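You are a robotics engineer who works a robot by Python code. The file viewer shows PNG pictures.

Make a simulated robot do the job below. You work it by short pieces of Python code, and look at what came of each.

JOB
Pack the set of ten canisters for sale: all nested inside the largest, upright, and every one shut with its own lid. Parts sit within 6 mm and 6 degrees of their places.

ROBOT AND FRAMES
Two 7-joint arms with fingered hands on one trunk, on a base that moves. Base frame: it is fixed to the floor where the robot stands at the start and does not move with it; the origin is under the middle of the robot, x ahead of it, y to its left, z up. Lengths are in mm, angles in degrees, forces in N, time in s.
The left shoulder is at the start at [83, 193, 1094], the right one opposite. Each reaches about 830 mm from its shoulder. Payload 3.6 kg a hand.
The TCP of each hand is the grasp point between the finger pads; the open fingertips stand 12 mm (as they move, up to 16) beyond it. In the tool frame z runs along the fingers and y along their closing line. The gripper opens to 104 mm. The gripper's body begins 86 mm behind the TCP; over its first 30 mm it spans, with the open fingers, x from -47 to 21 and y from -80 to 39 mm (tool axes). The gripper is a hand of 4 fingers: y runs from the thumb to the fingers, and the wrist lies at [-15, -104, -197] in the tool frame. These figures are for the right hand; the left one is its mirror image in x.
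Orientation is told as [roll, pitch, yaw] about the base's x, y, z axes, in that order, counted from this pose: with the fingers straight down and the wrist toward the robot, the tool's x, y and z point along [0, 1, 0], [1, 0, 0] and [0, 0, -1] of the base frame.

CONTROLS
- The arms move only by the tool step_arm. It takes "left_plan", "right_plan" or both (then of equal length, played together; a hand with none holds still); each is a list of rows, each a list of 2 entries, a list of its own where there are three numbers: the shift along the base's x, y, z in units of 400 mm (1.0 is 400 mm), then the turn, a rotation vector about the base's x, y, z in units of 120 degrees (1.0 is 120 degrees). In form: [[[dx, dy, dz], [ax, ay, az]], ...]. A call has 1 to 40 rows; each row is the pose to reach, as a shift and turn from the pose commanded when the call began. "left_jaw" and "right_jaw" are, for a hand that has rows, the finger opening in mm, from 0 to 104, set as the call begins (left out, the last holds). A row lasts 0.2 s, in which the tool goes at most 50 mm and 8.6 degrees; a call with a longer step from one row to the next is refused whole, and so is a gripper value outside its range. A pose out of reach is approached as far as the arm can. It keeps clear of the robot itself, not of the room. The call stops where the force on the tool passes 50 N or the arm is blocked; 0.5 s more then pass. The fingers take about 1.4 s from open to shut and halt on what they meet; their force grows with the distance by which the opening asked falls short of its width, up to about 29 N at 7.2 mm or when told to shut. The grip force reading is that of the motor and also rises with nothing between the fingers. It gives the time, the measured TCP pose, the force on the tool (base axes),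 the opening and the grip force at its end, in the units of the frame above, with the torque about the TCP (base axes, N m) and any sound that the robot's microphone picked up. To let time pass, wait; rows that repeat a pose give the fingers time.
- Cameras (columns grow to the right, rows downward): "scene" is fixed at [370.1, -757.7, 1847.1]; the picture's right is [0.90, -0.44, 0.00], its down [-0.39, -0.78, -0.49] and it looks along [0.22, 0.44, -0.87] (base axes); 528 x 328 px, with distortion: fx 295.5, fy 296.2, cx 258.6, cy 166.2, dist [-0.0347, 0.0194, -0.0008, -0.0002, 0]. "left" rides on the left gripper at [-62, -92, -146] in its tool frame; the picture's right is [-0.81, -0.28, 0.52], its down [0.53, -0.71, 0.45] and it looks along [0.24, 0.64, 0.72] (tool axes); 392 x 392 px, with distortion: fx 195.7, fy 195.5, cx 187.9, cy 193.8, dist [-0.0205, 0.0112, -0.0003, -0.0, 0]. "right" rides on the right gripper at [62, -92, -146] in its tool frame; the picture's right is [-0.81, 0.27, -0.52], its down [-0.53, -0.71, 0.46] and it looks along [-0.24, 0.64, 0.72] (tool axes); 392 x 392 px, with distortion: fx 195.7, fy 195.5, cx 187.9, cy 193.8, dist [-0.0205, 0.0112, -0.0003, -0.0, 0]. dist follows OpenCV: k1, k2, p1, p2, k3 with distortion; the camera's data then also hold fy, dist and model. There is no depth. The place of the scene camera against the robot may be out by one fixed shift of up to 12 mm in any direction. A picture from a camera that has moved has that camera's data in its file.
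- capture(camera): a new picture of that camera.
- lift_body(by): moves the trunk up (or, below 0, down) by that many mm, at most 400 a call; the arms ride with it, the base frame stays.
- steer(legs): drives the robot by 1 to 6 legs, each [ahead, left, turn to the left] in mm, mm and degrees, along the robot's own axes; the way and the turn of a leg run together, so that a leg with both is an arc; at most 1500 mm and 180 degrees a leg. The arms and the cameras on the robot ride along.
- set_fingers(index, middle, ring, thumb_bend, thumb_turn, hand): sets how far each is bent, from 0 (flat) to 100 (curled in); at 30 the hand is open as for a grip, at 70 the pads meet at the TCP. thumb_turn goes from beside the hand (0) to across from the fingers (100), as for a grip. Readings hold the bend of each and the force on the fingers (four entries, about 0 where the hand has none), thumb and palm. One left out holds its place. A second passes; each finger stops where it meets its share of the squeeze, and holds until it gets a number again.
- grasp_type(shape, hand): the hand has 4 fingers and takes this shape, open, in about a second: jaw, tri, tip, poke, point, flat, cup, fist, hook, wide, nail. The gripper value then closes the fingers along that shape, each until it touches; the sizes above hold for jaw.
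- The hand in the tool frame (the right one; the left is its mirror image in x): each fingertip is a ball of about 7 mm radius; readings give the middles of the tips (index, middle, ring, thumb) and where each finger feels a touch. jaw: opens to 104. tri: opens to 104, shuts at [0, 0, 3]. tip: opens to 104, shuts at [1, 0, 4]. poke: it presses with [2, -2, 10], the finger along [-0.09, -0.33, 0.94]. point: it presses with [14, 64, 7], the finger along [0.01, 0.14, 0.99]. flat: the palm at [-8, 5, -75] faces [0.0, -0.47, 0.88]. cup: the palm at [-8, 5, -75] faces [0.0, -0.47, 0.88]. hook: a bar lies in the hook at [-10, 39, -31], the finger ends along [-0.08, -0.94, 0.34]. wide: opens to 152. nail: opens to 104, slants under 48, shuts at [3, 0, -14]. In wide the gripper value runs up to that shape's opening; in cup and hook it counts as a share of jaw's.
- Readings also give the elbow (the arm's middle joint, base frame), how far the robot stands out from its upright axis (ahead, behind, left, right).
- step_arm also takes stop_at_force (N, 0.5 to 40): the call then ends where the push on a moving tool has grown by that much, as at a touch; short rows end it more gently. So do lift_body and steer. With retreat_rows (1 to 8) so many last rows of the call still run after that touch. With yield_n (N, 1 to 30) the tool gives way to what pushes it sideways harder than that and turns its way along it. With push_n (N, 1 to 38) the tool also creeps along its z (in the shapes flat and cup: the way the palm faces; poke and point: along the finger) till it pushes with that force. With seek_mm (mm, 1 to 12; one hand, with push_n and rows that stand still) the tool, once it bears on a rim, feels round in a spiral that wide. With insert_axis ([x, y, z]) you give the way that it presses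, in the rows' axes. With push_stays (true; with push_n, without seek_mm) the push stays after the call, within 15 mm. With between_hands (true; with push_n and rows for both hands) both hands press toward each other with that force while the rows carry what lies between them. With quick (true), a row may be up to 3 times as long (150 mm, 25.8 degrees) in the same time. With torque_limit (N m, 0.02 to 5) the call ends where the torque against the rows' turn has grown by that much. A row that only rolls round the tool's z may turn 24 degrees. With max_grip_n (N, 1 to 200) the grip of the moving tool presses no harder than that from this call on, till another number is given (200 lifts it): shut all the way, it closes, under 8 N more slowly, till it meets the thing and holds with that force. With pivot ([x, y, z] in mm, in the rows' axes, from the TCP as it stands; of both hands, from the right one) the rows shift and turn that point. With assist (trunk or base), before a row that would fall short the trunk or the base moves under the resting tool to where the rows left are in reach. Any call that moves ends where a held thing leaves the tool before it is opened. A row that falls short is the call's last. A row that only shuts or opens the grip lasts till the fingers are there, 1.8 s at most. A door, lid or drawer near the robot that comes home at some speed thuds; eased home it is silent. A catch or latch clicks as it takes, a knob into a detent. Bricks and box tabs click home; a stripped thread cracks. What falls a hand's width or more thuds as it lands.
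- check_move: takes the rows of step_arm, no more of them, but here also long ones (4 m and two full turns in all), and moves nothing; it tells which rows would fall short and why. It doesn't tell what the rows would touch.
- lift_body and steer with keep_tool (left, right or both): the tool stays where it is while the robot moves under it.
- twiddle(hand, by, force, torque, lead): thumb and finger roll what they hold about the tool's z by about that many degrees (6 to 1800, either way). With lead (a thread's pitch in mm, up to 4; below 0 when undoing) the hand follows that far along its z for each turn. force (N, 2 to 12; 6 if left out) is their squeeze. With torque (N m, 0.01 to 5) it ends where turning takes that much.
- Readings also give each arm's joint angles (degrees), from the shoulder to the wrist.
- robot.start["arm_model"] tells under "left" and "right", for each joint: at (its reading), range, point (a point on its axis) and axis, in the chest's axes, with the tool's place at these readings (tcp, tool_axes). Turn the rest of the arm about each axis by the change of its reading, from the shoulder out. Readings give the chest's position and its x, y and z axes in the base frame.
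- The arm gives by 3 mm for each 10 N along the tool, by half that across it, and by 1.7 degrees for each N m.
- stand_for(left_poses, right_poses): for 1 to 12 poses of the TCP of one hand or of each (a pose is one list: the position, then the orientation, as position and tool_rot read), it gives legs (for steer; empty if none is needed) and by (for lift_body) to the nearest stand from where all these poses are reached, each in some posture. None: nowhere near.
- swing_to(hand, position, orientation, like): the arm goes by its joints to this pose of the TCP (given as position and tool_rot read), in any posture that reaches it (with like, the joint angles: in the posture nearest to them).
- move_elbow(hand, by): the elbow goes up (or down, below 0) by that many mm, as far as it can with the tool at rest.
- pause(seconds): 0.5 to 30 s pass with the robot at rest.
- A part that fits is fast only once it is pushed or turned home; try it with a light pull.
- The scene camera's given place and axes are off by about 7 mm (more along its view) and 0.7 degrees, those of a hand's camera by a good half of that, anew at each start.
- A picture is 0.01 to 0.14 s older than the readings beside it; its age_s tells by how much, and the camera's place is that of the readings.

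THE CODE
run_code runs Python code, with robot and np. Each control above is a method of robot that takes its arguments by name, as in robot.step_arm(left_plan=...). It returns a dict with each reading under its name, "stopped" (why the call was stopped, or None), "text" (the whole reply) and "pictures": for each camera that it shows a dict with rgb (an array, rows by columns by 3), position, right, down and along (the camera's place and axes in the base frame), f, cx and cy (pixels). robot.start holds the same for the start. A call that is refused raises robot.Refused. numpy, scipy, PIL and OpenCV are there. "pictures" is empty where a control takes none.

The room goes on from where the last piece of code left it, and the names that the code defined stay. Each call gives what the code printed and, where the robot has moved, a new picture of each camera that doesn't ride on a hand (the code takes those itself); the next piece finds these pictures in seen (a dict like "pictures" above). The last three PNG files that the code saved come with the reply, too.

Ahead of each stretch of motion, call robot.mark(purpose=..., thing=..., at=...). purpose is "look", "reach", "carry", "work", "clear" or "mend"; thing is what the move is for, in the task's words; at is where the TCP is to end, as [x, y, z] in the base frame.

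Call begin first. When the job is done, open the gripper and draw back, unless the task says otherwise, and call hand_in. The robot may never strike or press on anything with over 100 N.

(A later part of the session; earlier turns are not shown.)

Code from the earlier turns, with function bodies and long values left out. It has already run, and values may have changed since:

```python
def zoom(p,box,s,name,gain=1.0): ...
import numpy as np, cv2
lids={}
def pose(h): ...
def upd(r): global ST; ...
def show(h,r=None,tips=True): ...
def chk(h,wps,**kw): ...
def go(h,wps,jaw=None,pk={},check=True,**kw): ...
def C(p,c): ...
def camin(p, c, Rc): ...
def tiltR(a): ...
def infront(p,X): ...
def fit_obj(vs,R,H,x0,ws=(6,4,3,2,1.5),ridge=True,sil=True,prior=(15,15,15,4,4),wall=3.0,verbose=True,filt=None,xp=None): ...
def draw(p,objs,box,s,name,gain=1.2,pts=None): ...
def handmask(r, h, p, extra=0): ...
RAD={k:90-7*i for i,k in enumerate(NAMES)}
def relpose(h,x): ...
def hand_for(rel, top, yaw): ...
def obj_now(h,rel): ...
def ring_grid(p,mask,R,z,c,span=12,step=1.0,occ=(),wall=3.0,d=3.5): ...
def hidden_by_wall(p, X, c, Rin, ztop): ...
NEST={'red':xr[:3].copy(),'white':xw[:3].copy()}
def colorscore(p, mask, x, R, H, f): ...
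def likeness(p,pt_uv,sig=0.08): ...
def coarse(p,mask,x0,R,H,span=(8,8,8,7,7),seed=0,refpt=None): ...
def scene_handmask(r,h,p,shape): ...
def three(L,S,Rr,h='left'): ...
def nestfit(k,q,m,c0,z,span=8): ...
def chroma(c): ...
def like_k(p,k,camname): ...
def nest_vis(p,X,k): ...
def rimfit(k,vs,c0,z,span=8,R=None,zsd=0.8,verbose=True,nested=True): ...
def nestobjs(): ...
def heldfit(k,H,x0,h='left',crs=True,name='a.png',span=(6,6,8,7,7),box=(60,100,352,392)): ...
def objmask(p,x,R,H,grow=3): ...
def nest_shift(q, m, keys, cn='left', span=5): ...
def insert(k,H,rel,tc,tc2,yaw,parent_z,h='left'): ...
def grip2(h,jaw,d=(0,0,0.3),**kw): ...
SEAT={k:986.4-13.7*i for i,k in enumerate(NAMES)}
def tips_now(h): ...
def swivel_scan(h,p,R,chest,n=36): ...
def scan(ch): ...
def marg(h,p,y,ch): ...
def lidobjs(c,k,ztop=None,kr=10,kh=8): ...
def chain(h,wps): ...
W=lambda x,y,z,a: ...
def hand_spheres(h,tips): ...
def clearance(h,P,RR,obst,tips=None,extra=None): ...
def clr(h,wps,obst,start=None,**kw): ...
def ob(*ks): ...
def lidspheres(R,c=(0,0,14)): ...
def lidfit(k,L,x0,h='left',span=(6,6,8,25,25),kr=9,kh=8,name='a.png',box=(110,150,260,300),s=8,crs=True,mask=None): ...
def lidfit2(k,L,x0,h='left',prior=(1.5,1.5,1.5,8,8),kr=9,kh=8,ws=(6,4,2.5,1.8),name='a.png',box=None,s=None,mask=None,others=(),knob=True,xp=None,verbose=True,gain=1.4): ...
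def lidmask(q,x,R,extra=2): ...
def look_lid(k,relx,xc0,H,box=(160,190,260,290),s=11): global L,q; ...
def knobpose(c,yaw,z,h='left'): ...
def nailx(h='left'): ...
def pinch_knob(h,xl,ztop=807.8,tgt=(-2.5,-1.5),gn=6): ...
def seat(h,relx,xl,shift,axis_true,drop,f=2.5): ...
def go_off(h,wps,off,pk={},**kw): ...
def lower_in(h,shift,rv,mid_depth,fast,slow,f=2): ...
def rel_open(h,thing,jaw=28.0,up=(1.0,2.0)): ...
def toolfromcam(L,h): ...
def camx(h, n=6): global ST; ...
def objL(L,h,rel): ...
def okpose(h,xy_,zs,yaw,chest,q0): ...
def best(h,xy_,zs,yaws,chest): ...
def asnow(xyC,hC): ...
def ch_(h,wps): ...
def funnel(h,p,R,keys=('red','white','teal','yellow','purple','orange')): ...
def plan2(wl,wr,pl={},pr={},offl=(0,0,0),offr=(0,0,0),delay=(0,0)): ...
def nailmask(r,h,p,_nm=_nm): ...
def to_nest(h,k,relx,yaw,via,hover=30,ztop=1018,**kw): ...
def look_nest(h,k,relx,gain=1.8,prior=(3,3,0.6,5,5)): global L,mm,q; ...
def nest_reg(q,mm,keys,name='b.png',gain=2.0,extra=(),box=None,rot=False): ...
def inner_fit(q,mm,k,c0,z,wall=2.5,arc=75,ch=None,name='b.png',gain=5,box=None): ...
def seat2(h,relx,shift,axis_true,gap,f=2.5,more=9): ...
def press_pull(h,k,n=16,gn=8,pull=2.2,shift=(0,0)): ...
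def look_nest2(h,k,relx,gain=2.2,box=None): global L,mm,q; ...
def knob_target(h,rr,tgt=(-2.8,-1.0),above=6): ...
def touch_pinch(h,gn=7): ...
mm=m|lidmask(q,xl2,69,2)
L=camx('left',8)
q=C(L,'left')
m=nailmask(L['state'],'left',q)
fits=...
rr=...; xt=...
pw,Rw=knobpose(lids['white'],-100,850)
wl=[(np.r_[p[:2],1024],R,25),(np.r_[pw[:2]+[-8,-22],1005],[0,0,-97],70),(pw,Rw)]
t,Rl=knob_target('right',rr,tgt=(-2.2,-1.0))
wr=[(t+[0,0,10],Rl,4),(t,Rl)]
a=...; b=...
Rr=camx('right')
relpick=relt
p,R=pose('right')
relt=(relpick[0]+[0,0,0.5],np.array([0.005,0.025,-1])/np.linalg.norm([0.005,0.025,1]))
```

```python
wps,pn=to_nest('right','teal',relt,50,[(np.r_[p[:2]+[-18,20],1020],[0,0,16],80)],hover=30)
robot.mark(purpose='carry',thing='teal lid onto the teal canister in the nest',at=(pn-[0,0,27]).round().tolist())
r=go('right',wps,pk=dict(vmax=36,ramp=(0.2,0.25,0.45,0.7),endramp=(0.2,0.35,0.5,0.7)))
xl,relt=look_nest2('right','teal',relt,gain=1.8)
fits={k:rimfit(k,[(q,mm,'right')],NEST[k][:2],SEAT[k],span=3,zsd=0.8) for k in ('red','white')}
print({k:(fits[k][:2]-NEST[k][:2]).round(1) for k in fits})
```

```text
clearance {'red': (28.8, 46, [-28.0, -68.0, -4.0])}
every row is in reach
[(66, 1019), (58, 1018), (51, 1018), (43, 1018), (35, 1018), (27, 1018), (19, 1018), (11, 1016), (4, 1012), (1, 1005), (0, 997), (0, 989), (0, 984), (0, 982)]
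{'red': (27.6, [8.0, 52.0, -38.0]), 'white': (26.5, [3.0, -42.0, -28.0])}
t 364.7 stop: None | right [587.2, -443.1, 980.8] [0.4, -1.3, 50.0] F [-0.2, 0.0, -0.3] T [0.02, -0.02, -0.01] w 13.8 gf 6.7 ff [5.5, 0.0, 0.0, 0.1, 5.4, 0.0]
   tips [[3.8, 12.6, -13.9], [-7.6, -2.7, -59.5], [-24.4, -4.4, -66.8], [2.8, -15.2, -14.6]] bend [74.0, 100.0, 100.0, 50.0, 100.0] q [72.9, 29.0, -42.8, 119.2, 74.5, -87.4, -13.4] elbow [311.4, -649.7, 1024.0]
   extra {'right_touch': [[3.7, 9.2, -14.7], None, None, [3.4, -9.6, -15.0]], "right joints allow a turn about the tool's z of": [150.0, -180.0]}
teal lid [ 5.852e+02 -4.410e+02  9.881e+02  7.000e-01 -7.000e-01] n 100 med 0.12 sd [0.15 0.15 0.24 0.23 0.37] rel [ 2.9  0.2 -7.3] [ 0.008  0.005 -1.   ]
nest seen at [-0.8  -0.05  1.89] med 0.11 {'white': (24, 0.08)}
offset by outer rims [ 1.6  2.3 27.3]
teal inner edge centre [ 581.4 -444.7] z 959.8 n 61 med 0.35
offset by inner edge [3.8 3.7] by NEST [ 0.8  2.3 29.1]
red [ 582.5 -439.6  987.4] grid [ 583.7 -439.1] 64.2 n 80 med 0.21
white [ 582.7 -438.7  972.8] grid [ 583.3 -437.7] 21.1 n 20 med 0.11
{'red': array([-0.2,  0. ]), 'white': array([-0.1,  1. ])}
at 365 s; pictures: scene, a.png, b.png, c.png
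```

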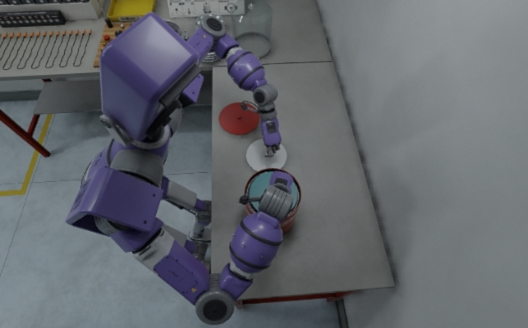

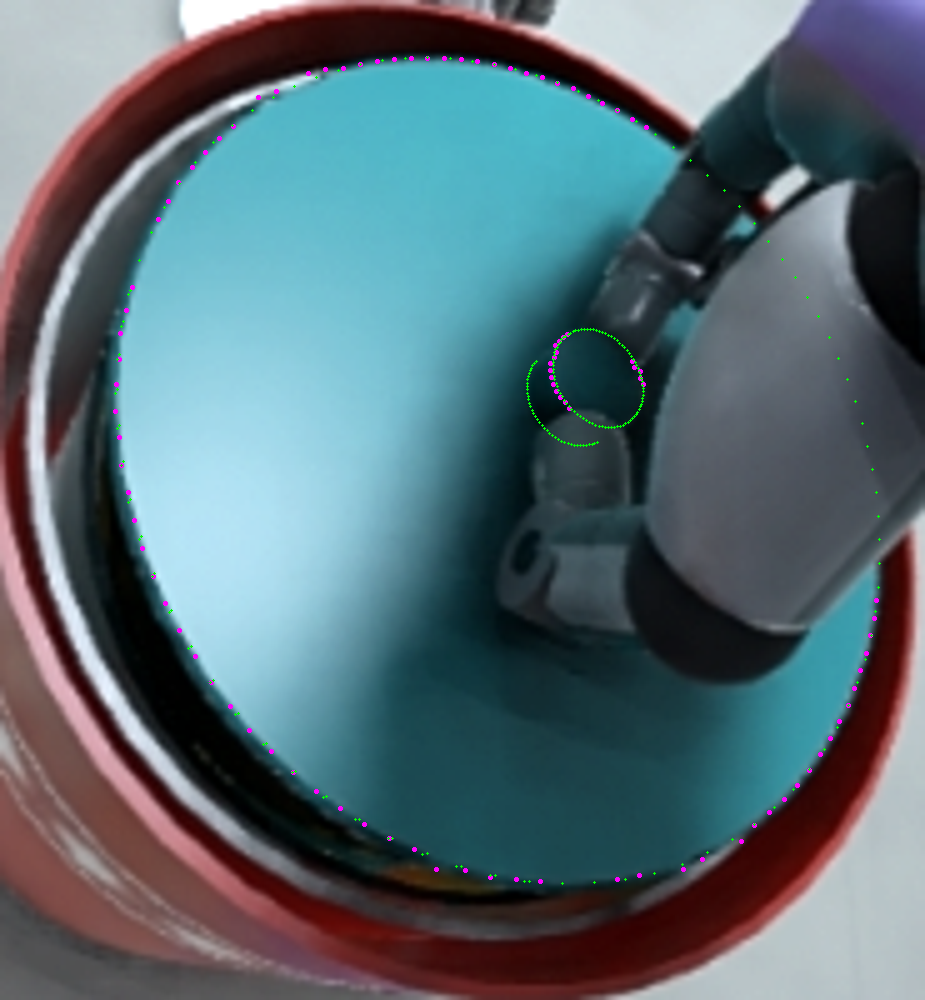

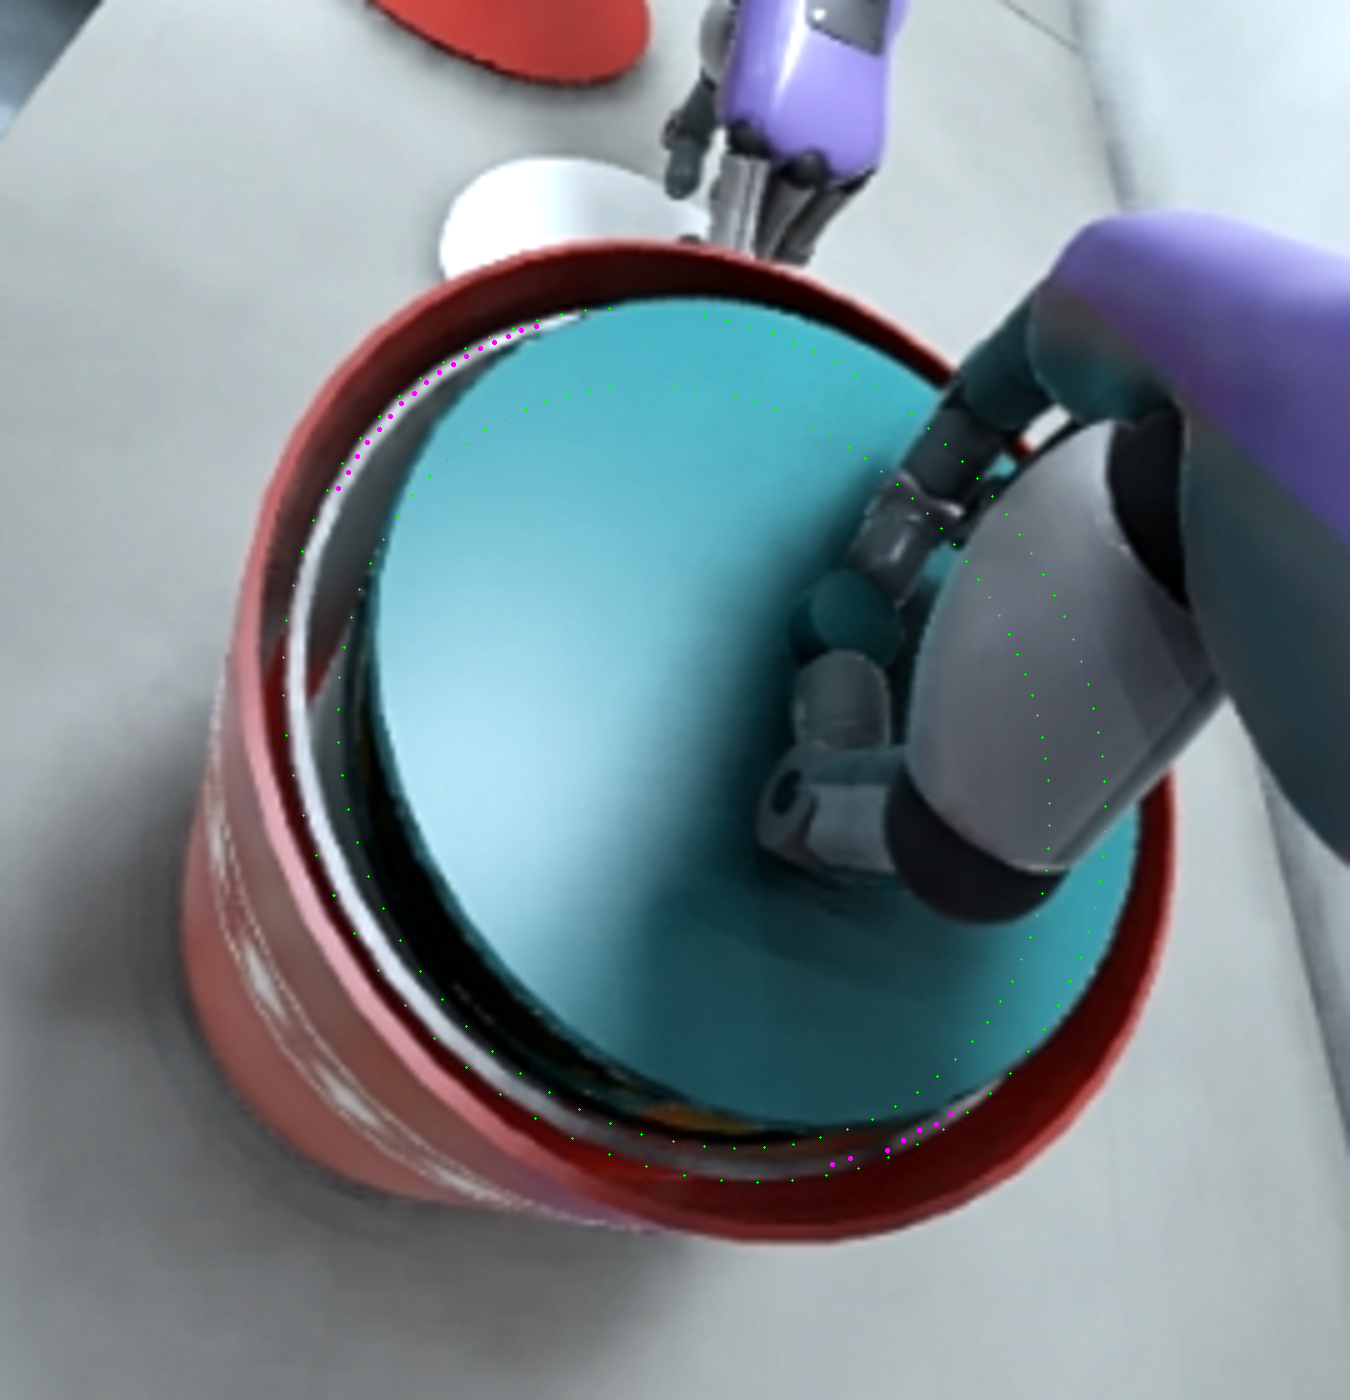

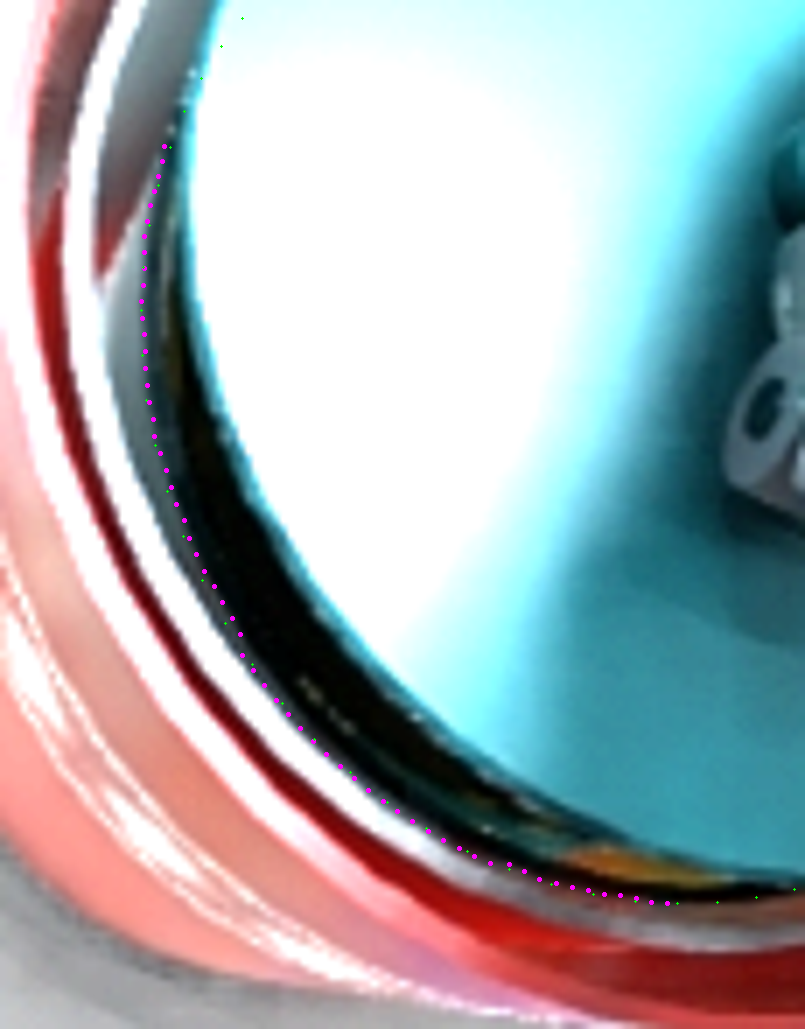

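```python
h='right'; p,R=pose(h); a=np.array([0.012,0.0,-1]); a/=np.linalg.norm(a)
v=R@a; ax=np.cross(v,[0,0,1.]); s=np.linalg.norm(ax); rv=ax/s*np.degrees(np.arctan2(s,v[2])); print(rv)
sh=np.array([-0.8,-1.8]); steps=[(0,-5,0.5),(0,-10,1),(0.1,-14,1),(0.8,-16.5,1),(1,-18.5,1),(1,-21,1),(1,-23.5,1),(1,-26,1),(1,-28.5,1),(1,-31,1)]
rows=[[[sh[0]*g/400,sh[1]*g/400,z/400],[float(u) for u in rv*f/120]] for g,z,f in steps]
r=upd(robot.step_arm(right_plan=rows,pivot=[float(u) for u in R@relt[0]],stop_at_force=2.5)); show(h); print('down',p[2]-pose(h)[0][2])
L=camx('right',8); q=C(L,'right'); x=objL(L,'right',relt); print(x, 'over rim',x[2]-SEAT['teal'])
xl2,_=lidfit2('teal',L,x,h='right',name=None,prior=(2,2,0.6,5,5),kr=9.3,kh=9.3,ws=(3,2.5,1.8))
zoom(L,(40,110,290,360),5,'b.png',2.2)
```

```text
[-0.81102161  1.05588608  0.        ]
t 367.1 stop: stopped in row 9 (right hand): the force on the tool changed by as much as was asked; the commanded pose now lies on the row's line, as far along as the tool got | right [586.6, -445.0, 957.7] [0.6, -0.3, 49.8] F [0.7, 0.2, -0.2] T [0.02, 0.0, -0.02] w 13.8 gf 7.0 ff [6.1, 0.0, 0.0, 0.0, 6.1, 0.0]
   tips [[3.8, 12.6, -13.9], [-7.6, -2.7, -59.5], [-24.4, -4.4, -66.8], [2.8, -15.2, -14.6]] bend [74.0, 100.0, 100.0, 50.0, 100.0] q [70.7, 29.5, -44.4, 118.1, 72.3, -85.8, -15.4] elbow [303.0, -646.6, 1015.7]
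   extra {'right_touch': [[4.5, 9.0, -13.1], None, None, [4.0, -10.8, -15.3]], "right joints allow a turn about the tool's z of": [80.0, -180.0], 'stopped in row 9 (right hand)': "the force on the tool changed by as much as was asked; the commanded pose now lies on the row's line, as far along as the tool got"}
down 23.09999999999991
[ 5.85403777e+02 -4.43094438e+02  9.64528932e+02  9.50929645e-02
  1.11391611e-01] over rim 5.528932268491985
teal lid [ 5.854e+02 -4.433e+02  9.642e+02  0.000e+00  6.000e-01] n 102 med 0.11 sd [0.14 0.17 0.23 0.24 0.37] rel [ 2.8  0.1 -7. ] [ 0.003  0.012 -1.   ]
at 367 s; pictures: scene, b.png
```

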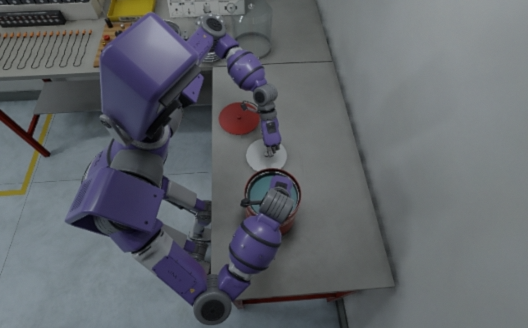

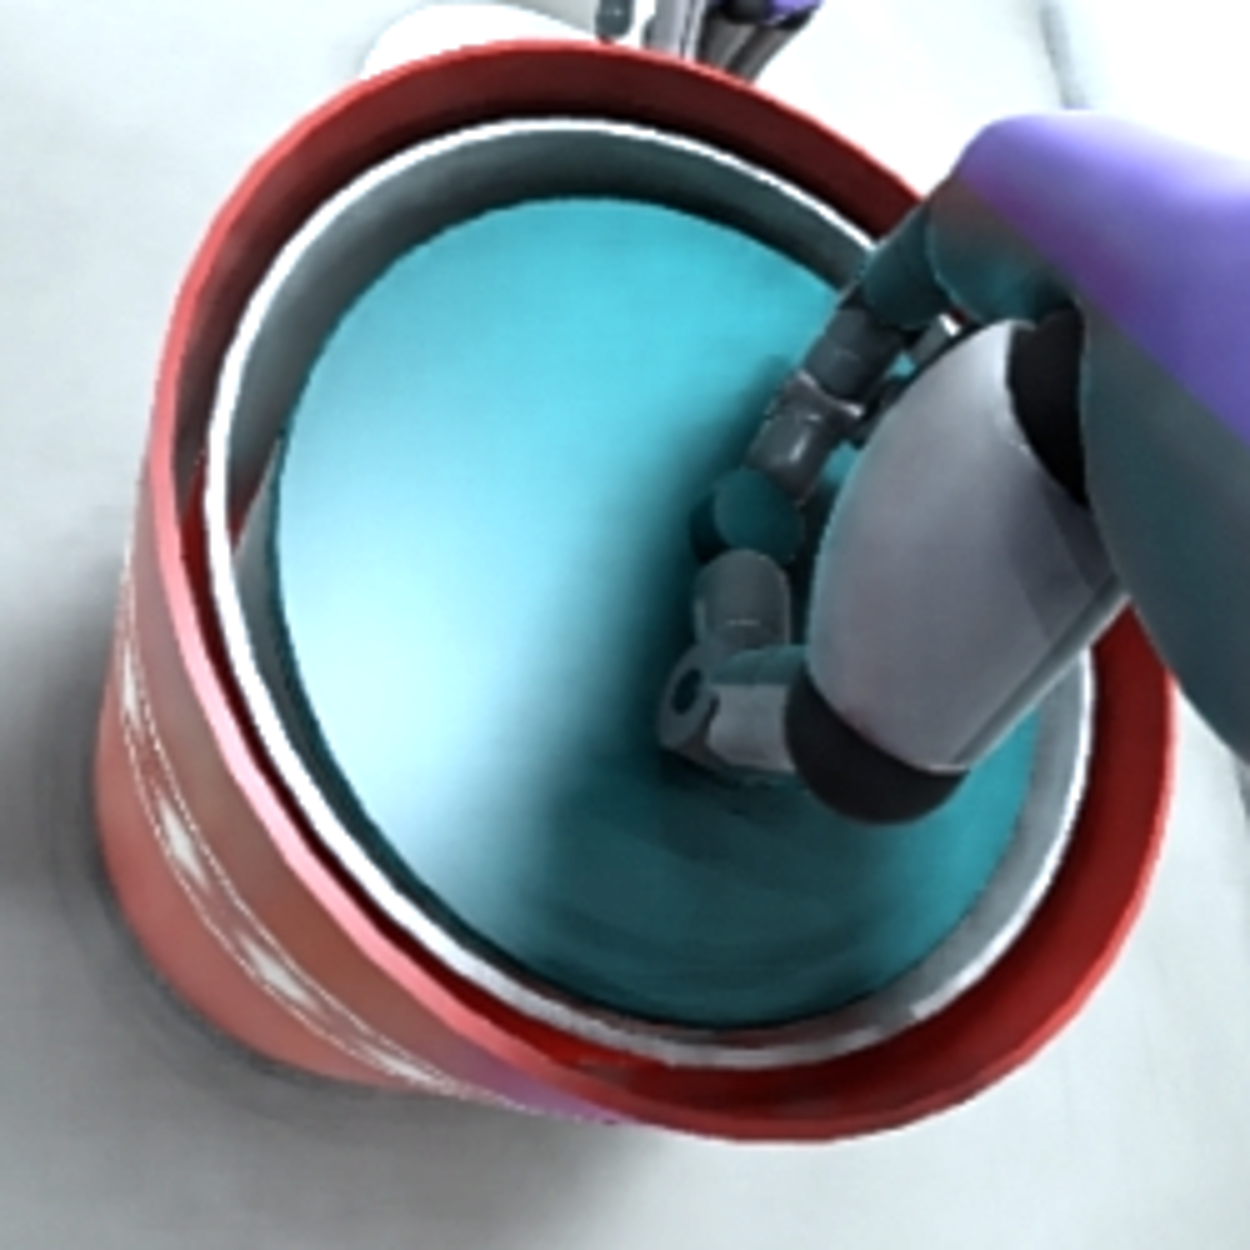

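```python
ok=press_pull('right','teal',n=16,gn=8,pull=1.8)
L=camx('right',8); q=C(L,'right'); zoom(L,(40,110,290,360),5,'b.png',2.2)
```

```text
t 368.2 stop: None | right [587.6, -445.0, 955.8] [0.3, -0.7, 49.7] F [-1.5, -1.0, 14.8] T [0.12, -0.03, 0.01] w 15.1 gf 8.0 ff [18.8, 0.0, 0.0, 0.1, 15.5, 0.0]
   tips [[3.9, 14.5, -15.2], [-7.6, -2.7, -59.5], [-24.4, -4.4, -66.8], [2.7, -15.3, -15.4]] bend [74.0, 100.0, 100.0, 50.0, 100.0] q [70.2, 29.6, -44.3, 118.0, 72.2, -85.2, -15.9] elbow [301.5, -651.1, 1014.3]
   extra {'left_mean force': [-0.02, -0.2, -0.03], 'right_mean force': [-0.55, -0.27, 11.55], 'right_touch': [[5.0, 13.3, -9.8], None, None, [2.9, -12.4, -12.6]], "right joints allow a turn about the tool's z of": [80.0, -180.0]}
NO SNAP
at 368 s; pictures: scene, b.png
```

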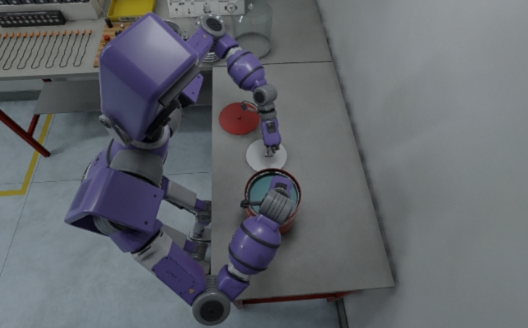

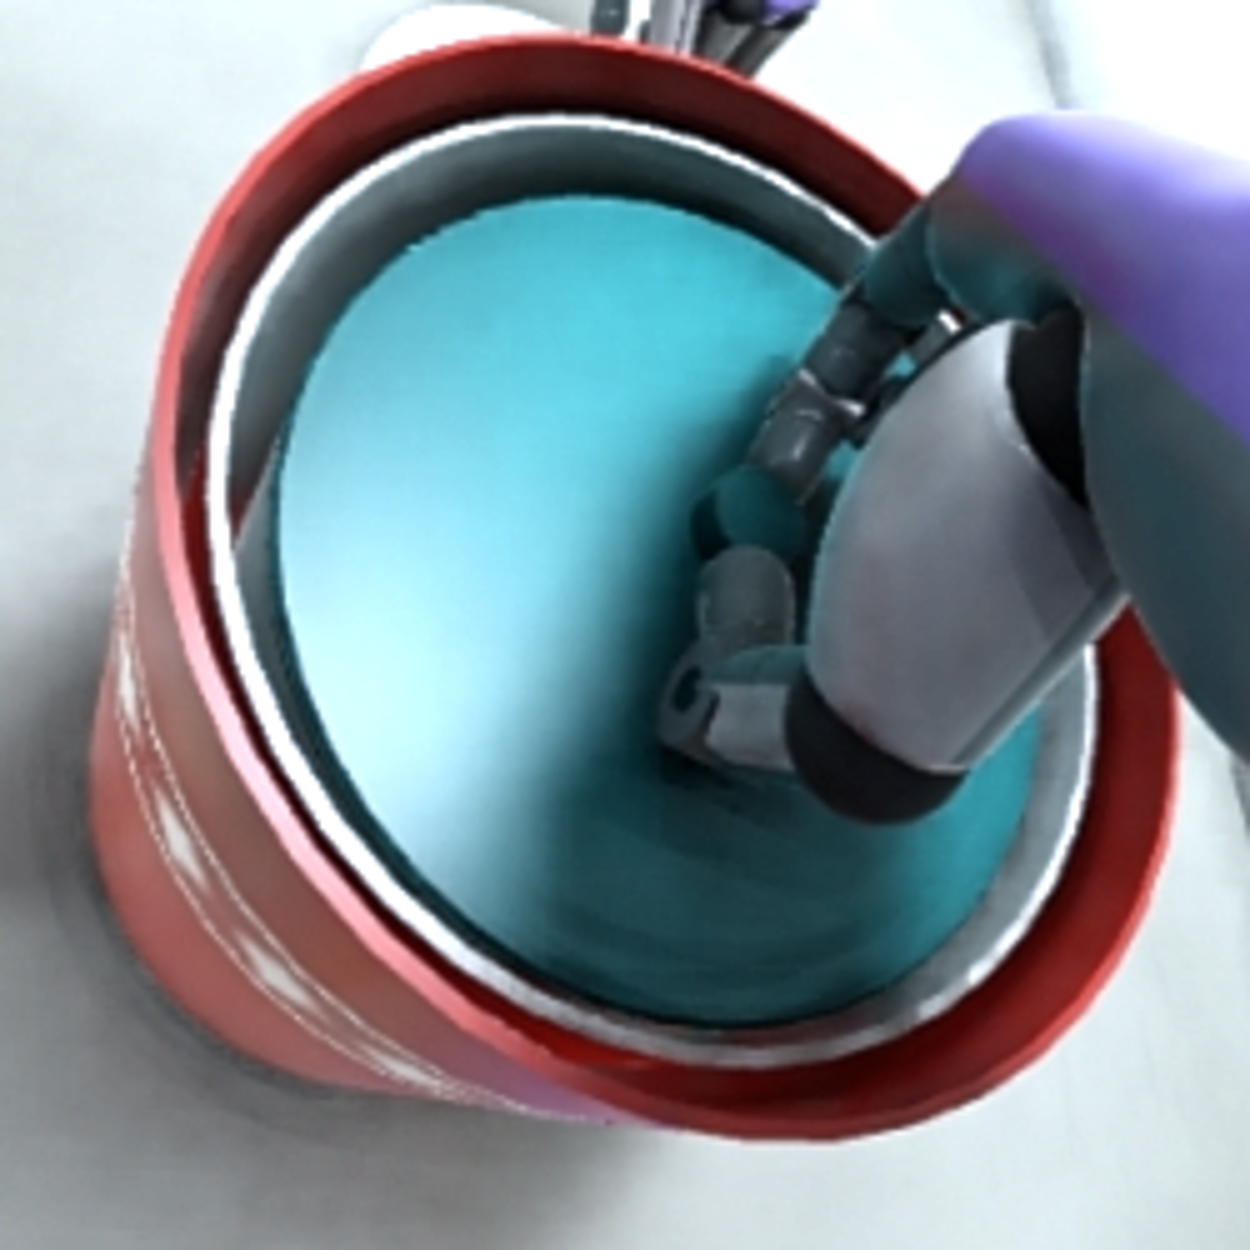

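```python
x=objL(L,'right',relt); m=nailmask(L['state'],'right',q)
xl2,_=lidfit2('teal',L,x,h='right',name='a.png',prior=(2,2,1.5,5,5),kr=9.3,kh=9.3,ws=(3,2,1.5),gain=2.2)
mm=m|lidmask(q,xl2,76,1)
d=nest_reg(q,mm,['white'],gain=2,name=None or 'b.png'); print('offset',(xl2[:3]-np.r_[NEST['teal'][:2],SEAT['teal']]-d).round(1))
fits={k:rimfit(k,[(q,mm,'right')],NEST[k][:2],SEAT[k],span=3,zsd=1.5) for k in ('red','white')}
zoom(L,(80,180,220,330),8,'c.png',4.5)
```

```text
teal lid [ 5.854e+02 -4.430e+02  9.639e+02  2.000e-01  1.200e+00] n 103 med 0.23 sd [0.15 0.2  0.24 0.27 0.38] rel [ 3.2  0.2 -8.5] [-0.012  0.023 -1.   ]
nest seen at [-0.78  0.01  2.71] med 0.08 {'white': (71, 0.07)}
offset [1.8 0.2 2.2]
red [ 582.8 -439.4  988.6] grid [ 584.2 -438.6] 50.1 n 77 med 0.14
white [ 583.2 -437.9  973.3] grid [ 583.3 -437.2] 25.4 n 38 med 0.12
at 368 s; pictures: a.png, b.png, c.png
```

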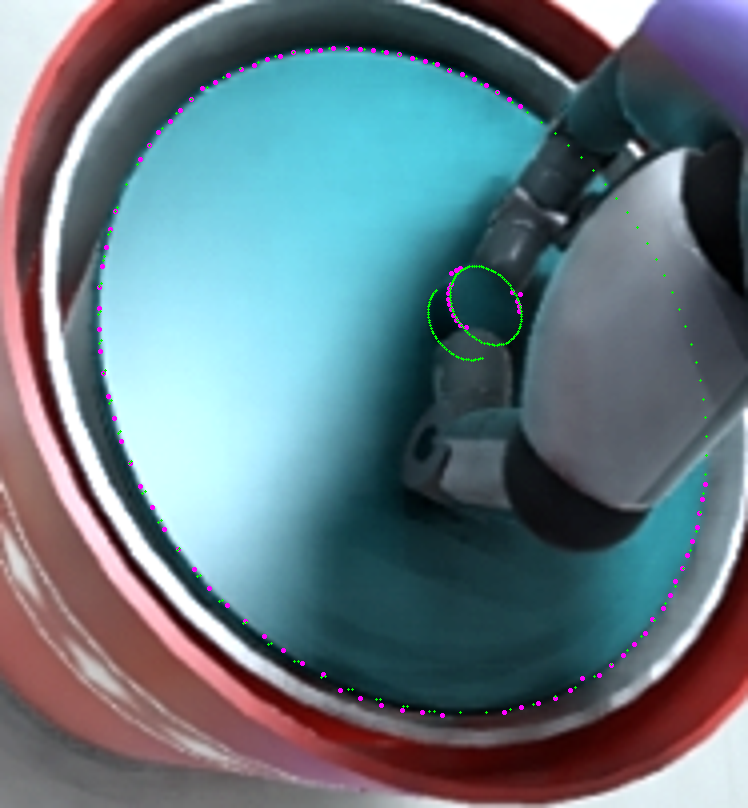

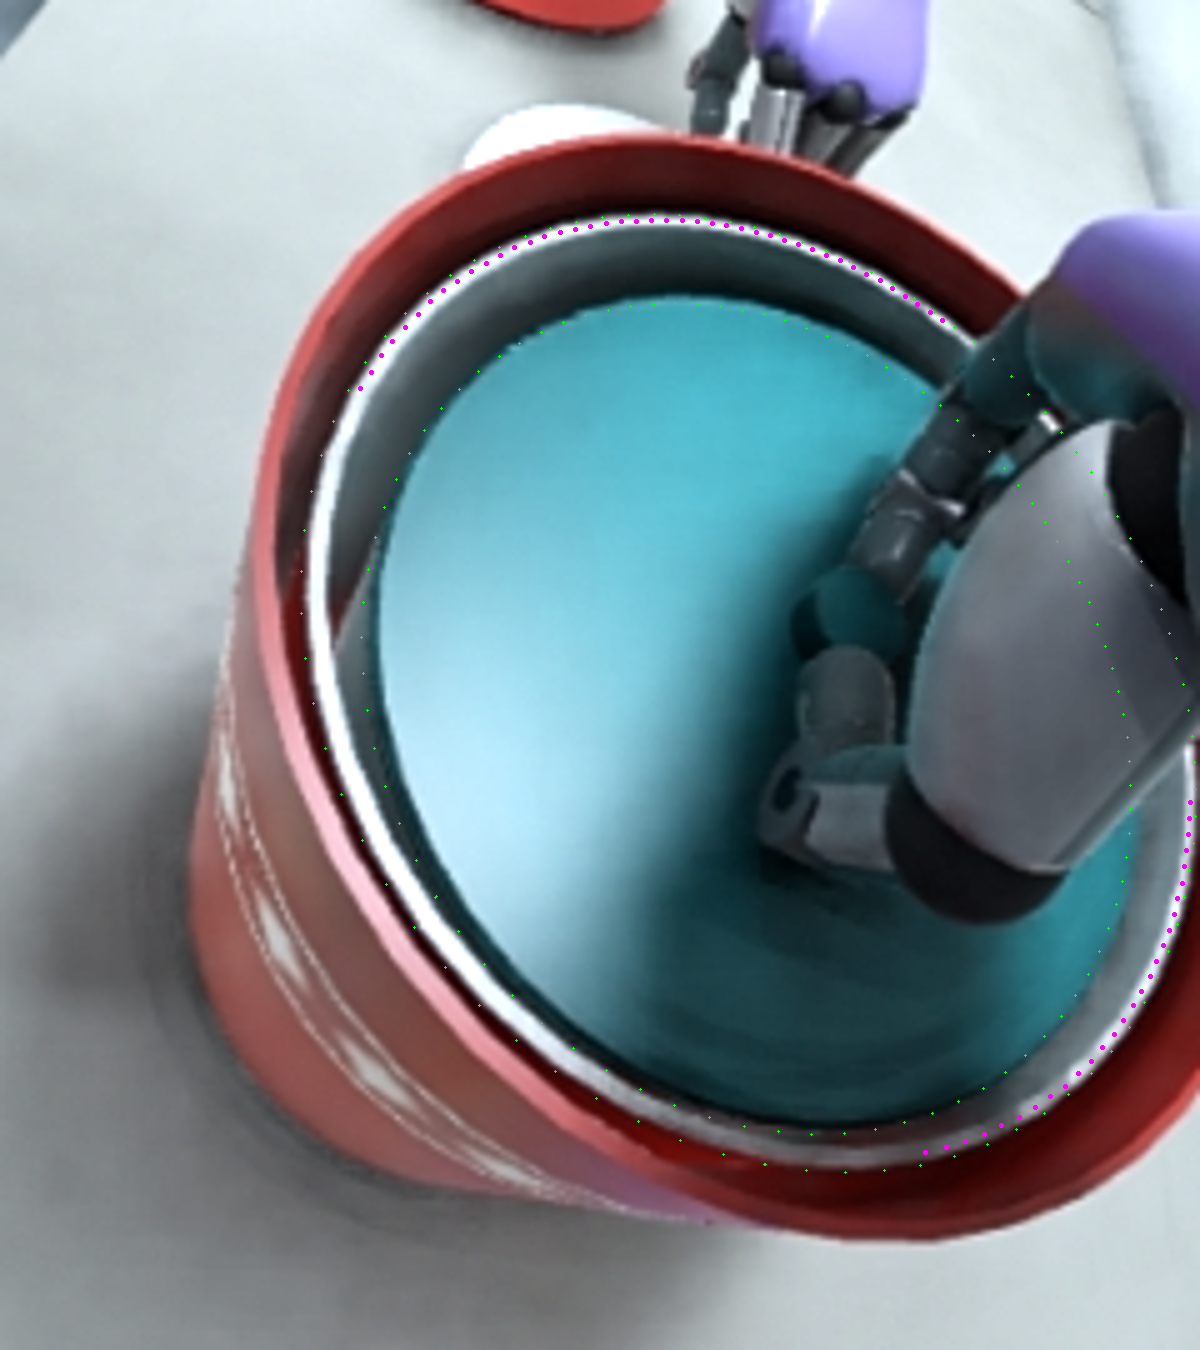

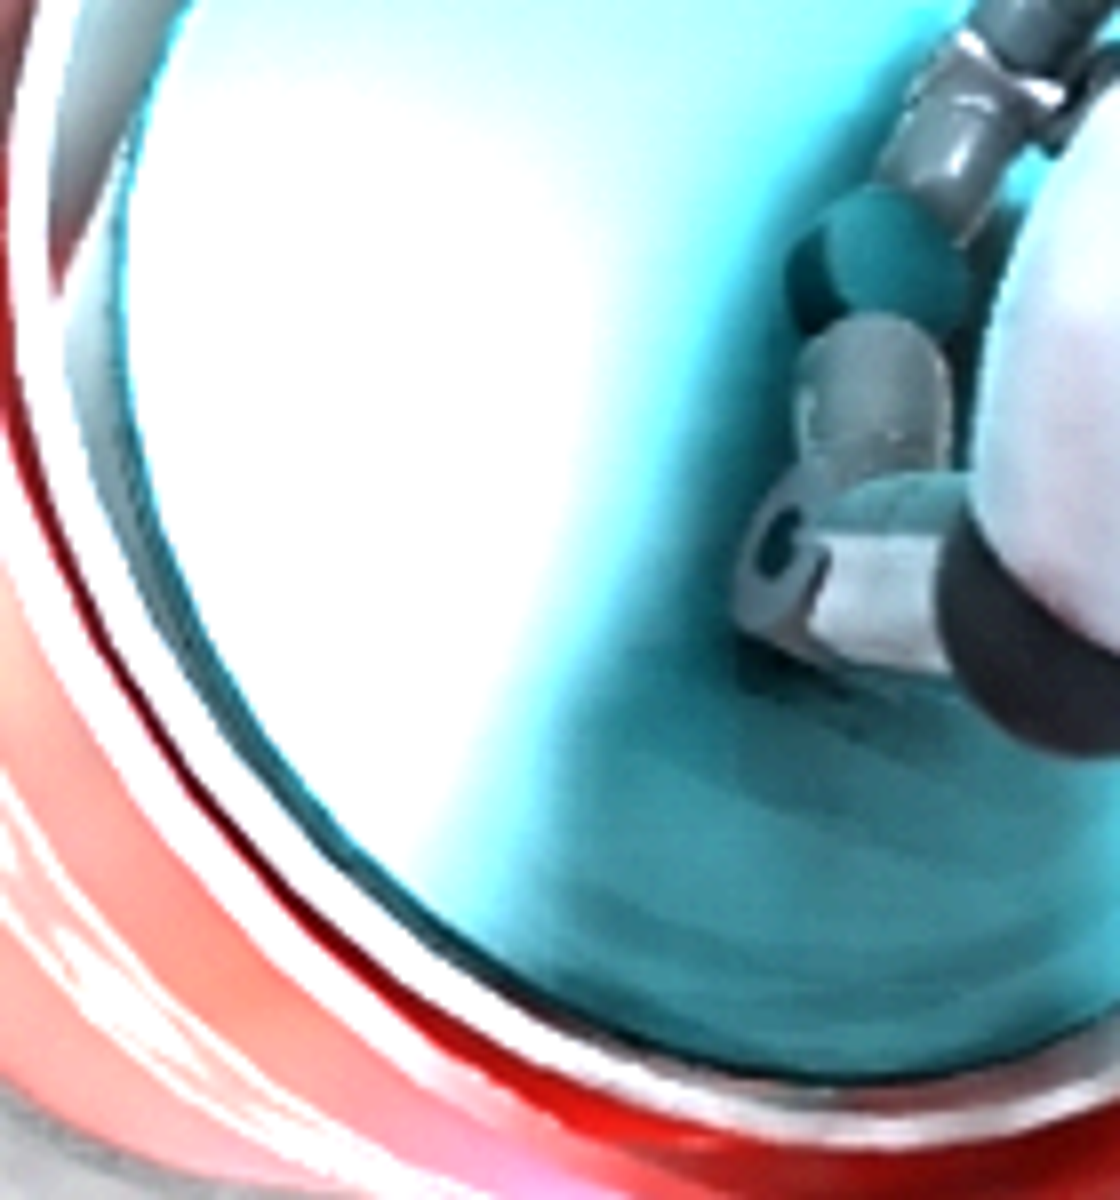

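```python
ok=press_pull('right','teal',n=23,gn=8,pull=1.5)
```

```text
t 369.4 stop: None | right [586.6, -445.7, 954.0] [0.3, -1.0, 49.8] F [-1.0, -0.9, 23.7] T [0.15, -0.03, -0.01] w 16.0 gf 7.9 ff [25.2, 0.0, 0.0, 0.0, 22.2, 0.0]
   tips [[3.9, 14.5, -15.2], [-7.6, -2.7, -59.5], [-24.4, -4.4, -66.8], [2.9, -14.3, -16.8]] bend [74.0, 100.0, 100.0, 50.0, 100.0] q [69.9, 29.8, -44.3, 118.0, 72.1, -84.8, -16.3] elbow [298.5, -645.1, 1012.7]
   extra {'left_mean force': [0.27, 0.04, -0.18], 'right_mean force': [-1.43, -1.01, 19.95], 'right_touch': [[5.3, 14.7, -10.1], None, None, [2.3, -12.0, -11.9]], "right joints allow a turn about the tool's z of": [80.0, -180.0], 'heard': 'snap'}
t 370.5 stop: None | right [587.0, -444.1, 957.3] [0.6, -0.2, 49.9] F [-0.3, -0.3, -4.0] T [-0.02, -0.01, -0.02] w 12.3 gf 8.1 ff [5.9, 0.0, 0.0, 0.1, 4.8, 0.1]
   tips [[2.8, 14.2, -12.9], [-7.6, -2.7, -59.5], [-24.4, -4.4, -66.8], [2.9, -14.3, -16.8]] bend [73.0, 100.0, 100.0, 50.0, 100.0] q [70.9, 29.5, -44.4, 118.2, 72.5, -86.0, -15.3] elbow [302.4, -646.1, 1016.2]
   extra {'right_touch': [[4.0, 9.3, -13.1], None, None, [4.8, -9.3, -12.7]], "right joints allow a turn about the tool's z of": [150.0, -180.0]}
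at 370 s; pictures: scene
```

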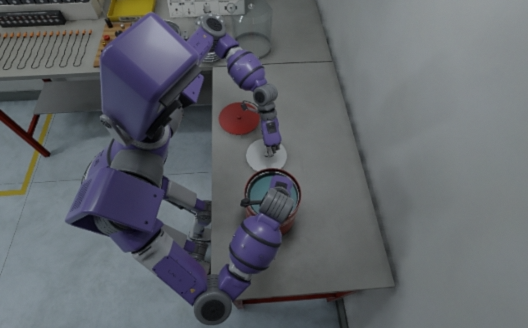

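```python
rel_open('right','teal lid',jaw=26.0,up=(-1.0,1.0))
LL=camx('left'); ql=C(LL,'left')
xw,rr=lidfit2('white',LL,np.r_[lids['white'][:2],807.8,0,0],name='a.png',prior=(6,6,0.5,0.01,0.01),kr=9.3,kh=9.3,gain=1.1,ws=(8,6,4,2.5,1.8))
p,R=pose('right')
wr=[(np.r_[p[:2],1030],R,30),(np.r_[440,-640,1070],[0,0,25])]
clr('right',wr[1:],ob('red'),start=(np.r_[p[:2],1012],R),extra=nailx('right')); print(chk('right',wr))
```

```text
t 371.4 stop: None | right [586.4, -444.8, 961.0] [0.6, -0.3, 49.9] F [0.3, 0.1, -0.3] T [0.0, 0.01, -0.02] w 22.4 gf 0.0 ff [0.0, 0.1, 0.0, 0.0, 0.1, 0.1]
   tips [[2.9, 19.3, -12.9], [-7.9, -2.7, -56.6], [-25.8, -4.8, -64.7], [1.5, -19.7, -14.7]] bend [71.0, 100.0, 100.0, 50.0, 100.0] q [71.2, 29.4, -44.2, 118.2, 72.7, -86.3, -15.0] elbow [306.1, -647.2, 1018.0]
   extra {"right joints allow a turn about the tool's z of": [150.0, -180.0]}
white lid [ 678.1 -210.9  807.4   -0.     0. ] n 127 med 0.15 sd [0.12 0.1  0.23 0.01 0.01] rel [-1.8  0.1 41.8] [-0.002 -0.002 -1.   ]
clearance {'red': (32.4, 0, [3.0, 19.0, -13.0])}
every row is in reach
at 371 s; pictures: scene, a.png
```

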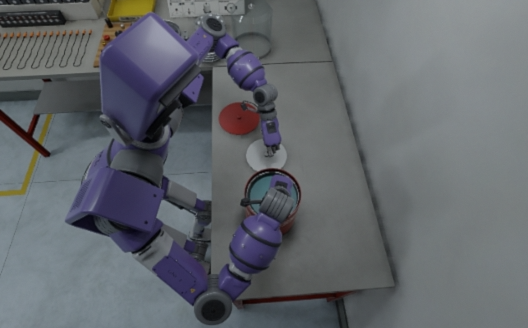

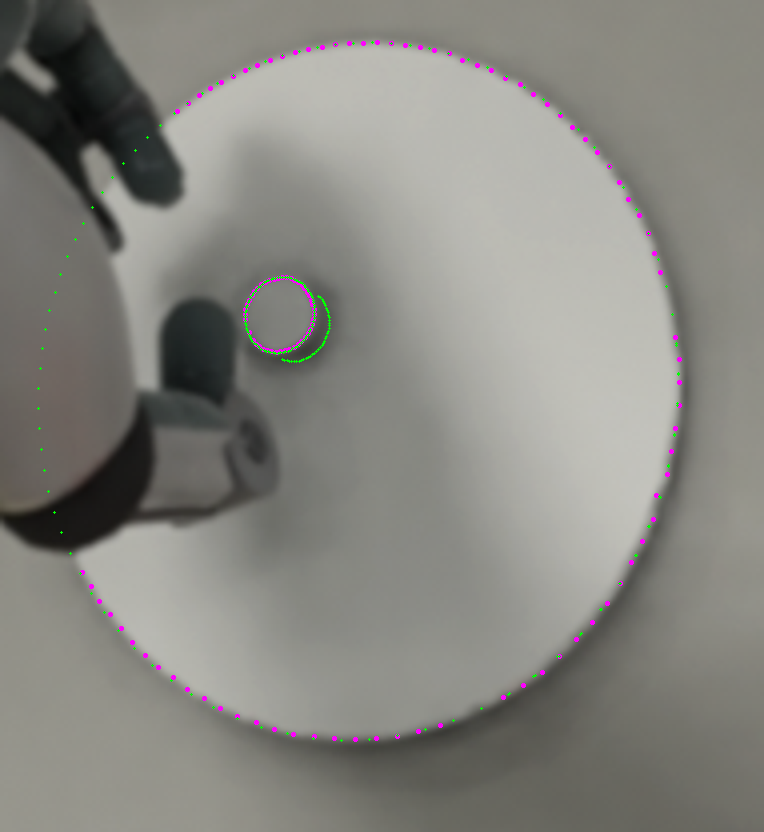

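```python
t,Rl=knob_target('left',rr,tgt=(-1.6,-0.8))
wl=[(t+[0,0,10],Rl,4),(t,Rl)]
a,b=plan2(wl,wr,dict(vmax=12,ramp=(0.5,),endramp=(0.4,0.7)),dict(vmax=42,ramp=(0.25,0.5,0.75),endramp=(0.25,0.5,0.8)),delay=(4,0))
robot.mark(purpose='reach',thing='white lid (the right hand draws back)',at=[round(t[0]),round(t[1]),801])
r=upd(robot.step_arm(left_plan=a,right_plan=b)); show('left'); show('right')
touch_pinch('left',7)
LL=camx('left'); ql=C(LL,'left')
xl,relw=lidfit2('white',LL,np.r_[xw[:3],0,0],name='a.png',prior=(3,3,1,3,3),kr=9.3,kh=9.3,gain=1.2); relpick=relw
p,R=pose('left'); relw=(relpick[0],np.array([-0.01,0.012,-1])/np.linalg.norm([0.01,0.012,1]))
wps,pn=to_nest('left','white',relw,-85,[(np.r_[p[:2]+[-3,-6],1030],R,60)],hover=30,ztop=1020)
```

```text
rows [9, 11]
t 374.0 stop: None | left [681.1, -211.9, 806.6] [-0.2, 0.1, -99.8] F [-0.3, 0.4, -0.2] T [-0.03, -0.01, -0.01] w 25.1 gf 0.0 ff [0.1, 0.0, 0.0, 0.1, 0.0, 0.0]
   tips [[-3.3, 19.0, -14.0], [8.2, -3.6, -46.3], [25.0, -7.0, -55.2], [-2.5, -19.5, -15.4]] bend [71.0, 93.0, 95.0, 50.0, 100.0] q [57.6, 79.0, -65.6, 117.2, 91.7, -35.1, -43.3] elbow [617.0, 129.1, 1131.4]
   extra {"left joints allow a turn about the tool's z of": [180.0, -10.0], "right joints allow a turn about the tool's z of": [60.0, -170.0]}
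t 374.0 stop: None | right [439.5, -640.0, 1069.9] [-0.3, 0.2, 25.3] F [0.1, -0.1, -0.1] T [0.0, -0.02, 0.01] w 26.3 gf 0.1 ff [0.1, 0.0, 0.1, 0.0, 0.1, 0.0]
   tips [[3.3, 20.2, -13.2], [-8.9, -3.1, -48.1], [-25.4, -6.7, -55.1], [1.5, -21.4, -14.7]] bend [71.0, 93.0, 95.0, 50.0, 100.0] q [54.8, 67.4, -3.0, 125.2, 98.6, -88.3, -14.1] elbow [109.5, -701.9, 1107.3]
   extra {"left joints allow a turn about the tool's z of": [180.0, -10.0], "right joints allow a turn about the tool's z of": [60.0, -170.0]}
t 375.3 stop: stopped in row 4 (left hand): the force on the tool changed by as much as was asked; the commanded pose now lies on the row's line, as far along as the tool got | left [679.8, -211.7, 801.2] [-0.2, 0.1, -99.9] F [0.4, -0.3, 1.3] T [-0.01, -0.03, 0.0] w 23.8 gf 0.0 ff [1.4, 0.0, 0.1, 0.1, 0.0, 0.0]
   extra {'left_touch': [[-5.8, 15.1, -6.8], None, None, None], "left joints allow a turn about the tool's z of": [180.0, -10.0], 'stopped in row 4 (left hand)': "the force on the tool changed by as much as was asked; the commanded pose now lies on the row's line, as far along as the tool got"}
t 376.6 stop: None | left [680.2, -211.6, 801.0] [-0.2, 0.1, -99.8] F [0.0, 1.2, 1.7] T [-0.08, 0.04, 0.0] w 13.7 gf 7.4 ff [9.7, 0.0, 0.0, 0.0, 8.3, 0.0]
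   tips [[-2.6, 12.6, -14.4], [8.9, -3.9, -52.0], [25.3, -7.2, -59.6], [-3.8, -16.3, -14.8]] bend [74.0, 96.0, 98.0, 50.0, 100.0] q [57.0, 78.5, -65.8, 116.4, 91.7, -34.5, -44.1] elbow [617.5, 128.6, 1130.0]
   extra {'left_mean force': [0.37, 0.01, 1.83], 'left_touch': [[-4.0, 9.8, -11.2], None, None, [-3.5, -10.1, -15.5]], 'right_mean force': [-0.05, -0.05, -0.27], "left joints allow a turn about the tool's z of": [180.0, -10.0]}
white lid [ 6.788e+02 -2.113e+02  8.074e+02 -4.000e-01  3.000e-01] n 112 med 0.13 sd [0.13 0.09 0.18 0.3  0.22] rel [-1.5  0.5 -6.7] [ 0.    -0.009 -1.   ]
clearance {'red': (31.4, 46, [56.0, -57.0, -4.0])}
every row is in reach
[(75, 1023), (68, 1023), (60, 1022), (52, 1022), (44, 1022), (36, 1021), (28, 1021), (20, 1021), (12, 1020), (5, 1017), (0, 1011), (0, 1003), (0, 998), (0, 996)]
{'red': (31.7, [-8.0, 52.0, -38.0])}
at 377 s; pictures: scene, a.png
```

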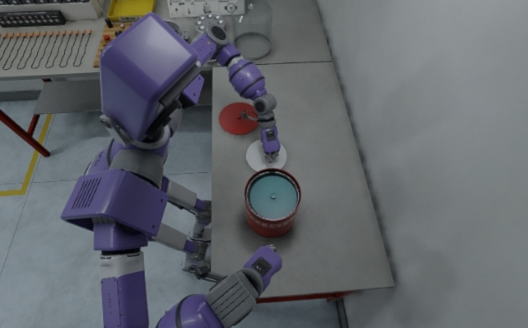

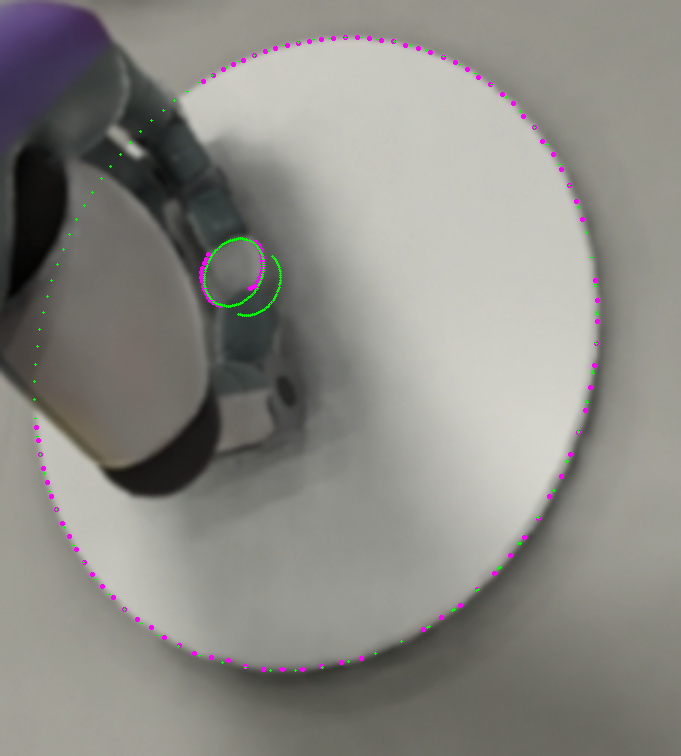

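```python
robot.mark(purpose='carry',thing='white lid onto the white canister in the nest',at=(pn-[0,0,27]).round().tolist())
r=go('left',wps,pk=dict(vmax=34,ramp=(0.2,0.25,0.45,0.7),endramp=(0.2,0.35,0.5,0.7)))
L=camx('left',8); q=C(L,'left')
xl,relw=lidfit2('white',L,objL(L,'left',relw),name='a.png',prior=(3,3,0.8,5,5),kr=9.3,kh=9.3,gain=1.3,ws=(7,5,3,2.5,1.8))
mm=nailmask(L['state'],'left',q)|lidmask(q,xl,83,2)
fr=rimfit('red',[(q,mm,'left')],NEST['red'][:2],SEAT['red'],span=3,zsd=0.8); pts=rimfit.pts.get(0)
xr,b=fit_obj([(q,mm,[],0)],90,186.6,np.r_[NEST['red'][:2],SEAT['red'],0,0],ws=(3,2,1.5),ridge=False,prior=(3,3,0.8,0.01,0.01))
draw(q,[(xl,83,0.01),(np.r_[fr,0,0],90,0.01),(np.r_[NEST['white'][:2],SEAT['white'],0,0],83,0.01)],(70,110,350,392),5,'b.png',gain=1.6,pts=pts)
Rr=camx('right',6); qr=C(Rr,'right'); draw(qr,[(xl,83,0.01),(np.r_[NEST['red'][:2],SEAT['red'],0,0],90,0.01)],(60,60,260,260),6,'c.png',gain=1.5)
print(NEST['red'],NEST['white'])
```

```text
t 380.8 stop: None | left [584.1, -440.0, 995.2] [-0.4, -0.6, -84.9] F [-0.5, -0.7, -1.0] T [0.01, 0.01, -0.01] w 12.9 gf 6.7 ff [6.5, 0.1, 0.0, 0.1, 6.5, 0.0]
   tips [[-2.6, 12.6, -14.4], [7.3, -2.6, -57.3], [24.0, -4.3, -65.7], [-2.7, -14.9, -15.1]] bend [73.0, 100.0, 100.0, 50.0, 100.0] q [89.3, 37.2, -62.3, 131.4, 60.1, -79.9, 33.3] elbow [705.1, -85.6, 1087.9]
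   extra {'left_touch': [[-3.8, 8.9, -14.3], None, None, [-3.2, -9.2, -14.5]], "left joints allow a turn about the tool's z of": [210.0, -120.0]}
white lid [ 5.821e+02 -4.404e+02  1.001e+03  1.000e-01  5.000e-01] n 111 med 0.2 sd [0.13 0.1  0.2  0.27 0.26] rel [-2.   0.5 -5.8] [ 0.002  0.014 -1.   ]
red [ 582.7 -440.   986.6] grid [ 582.2 -439.6] 40.9 n 48 med 0.1
top [ 582.4 -439.7  986. ] tilt [0. 0.] bottom [ 582.4 -439.7  799.4] n 67 med 0.26 sd [0.14 0.12 0.46 0.01 0.01]
[ 582.74460815 -439.59358344  986.03482968] [ 582.81534656 -439.72491336  973.17963856]
at 381 s; pictures: scene, a.png, b.png, c.png
```

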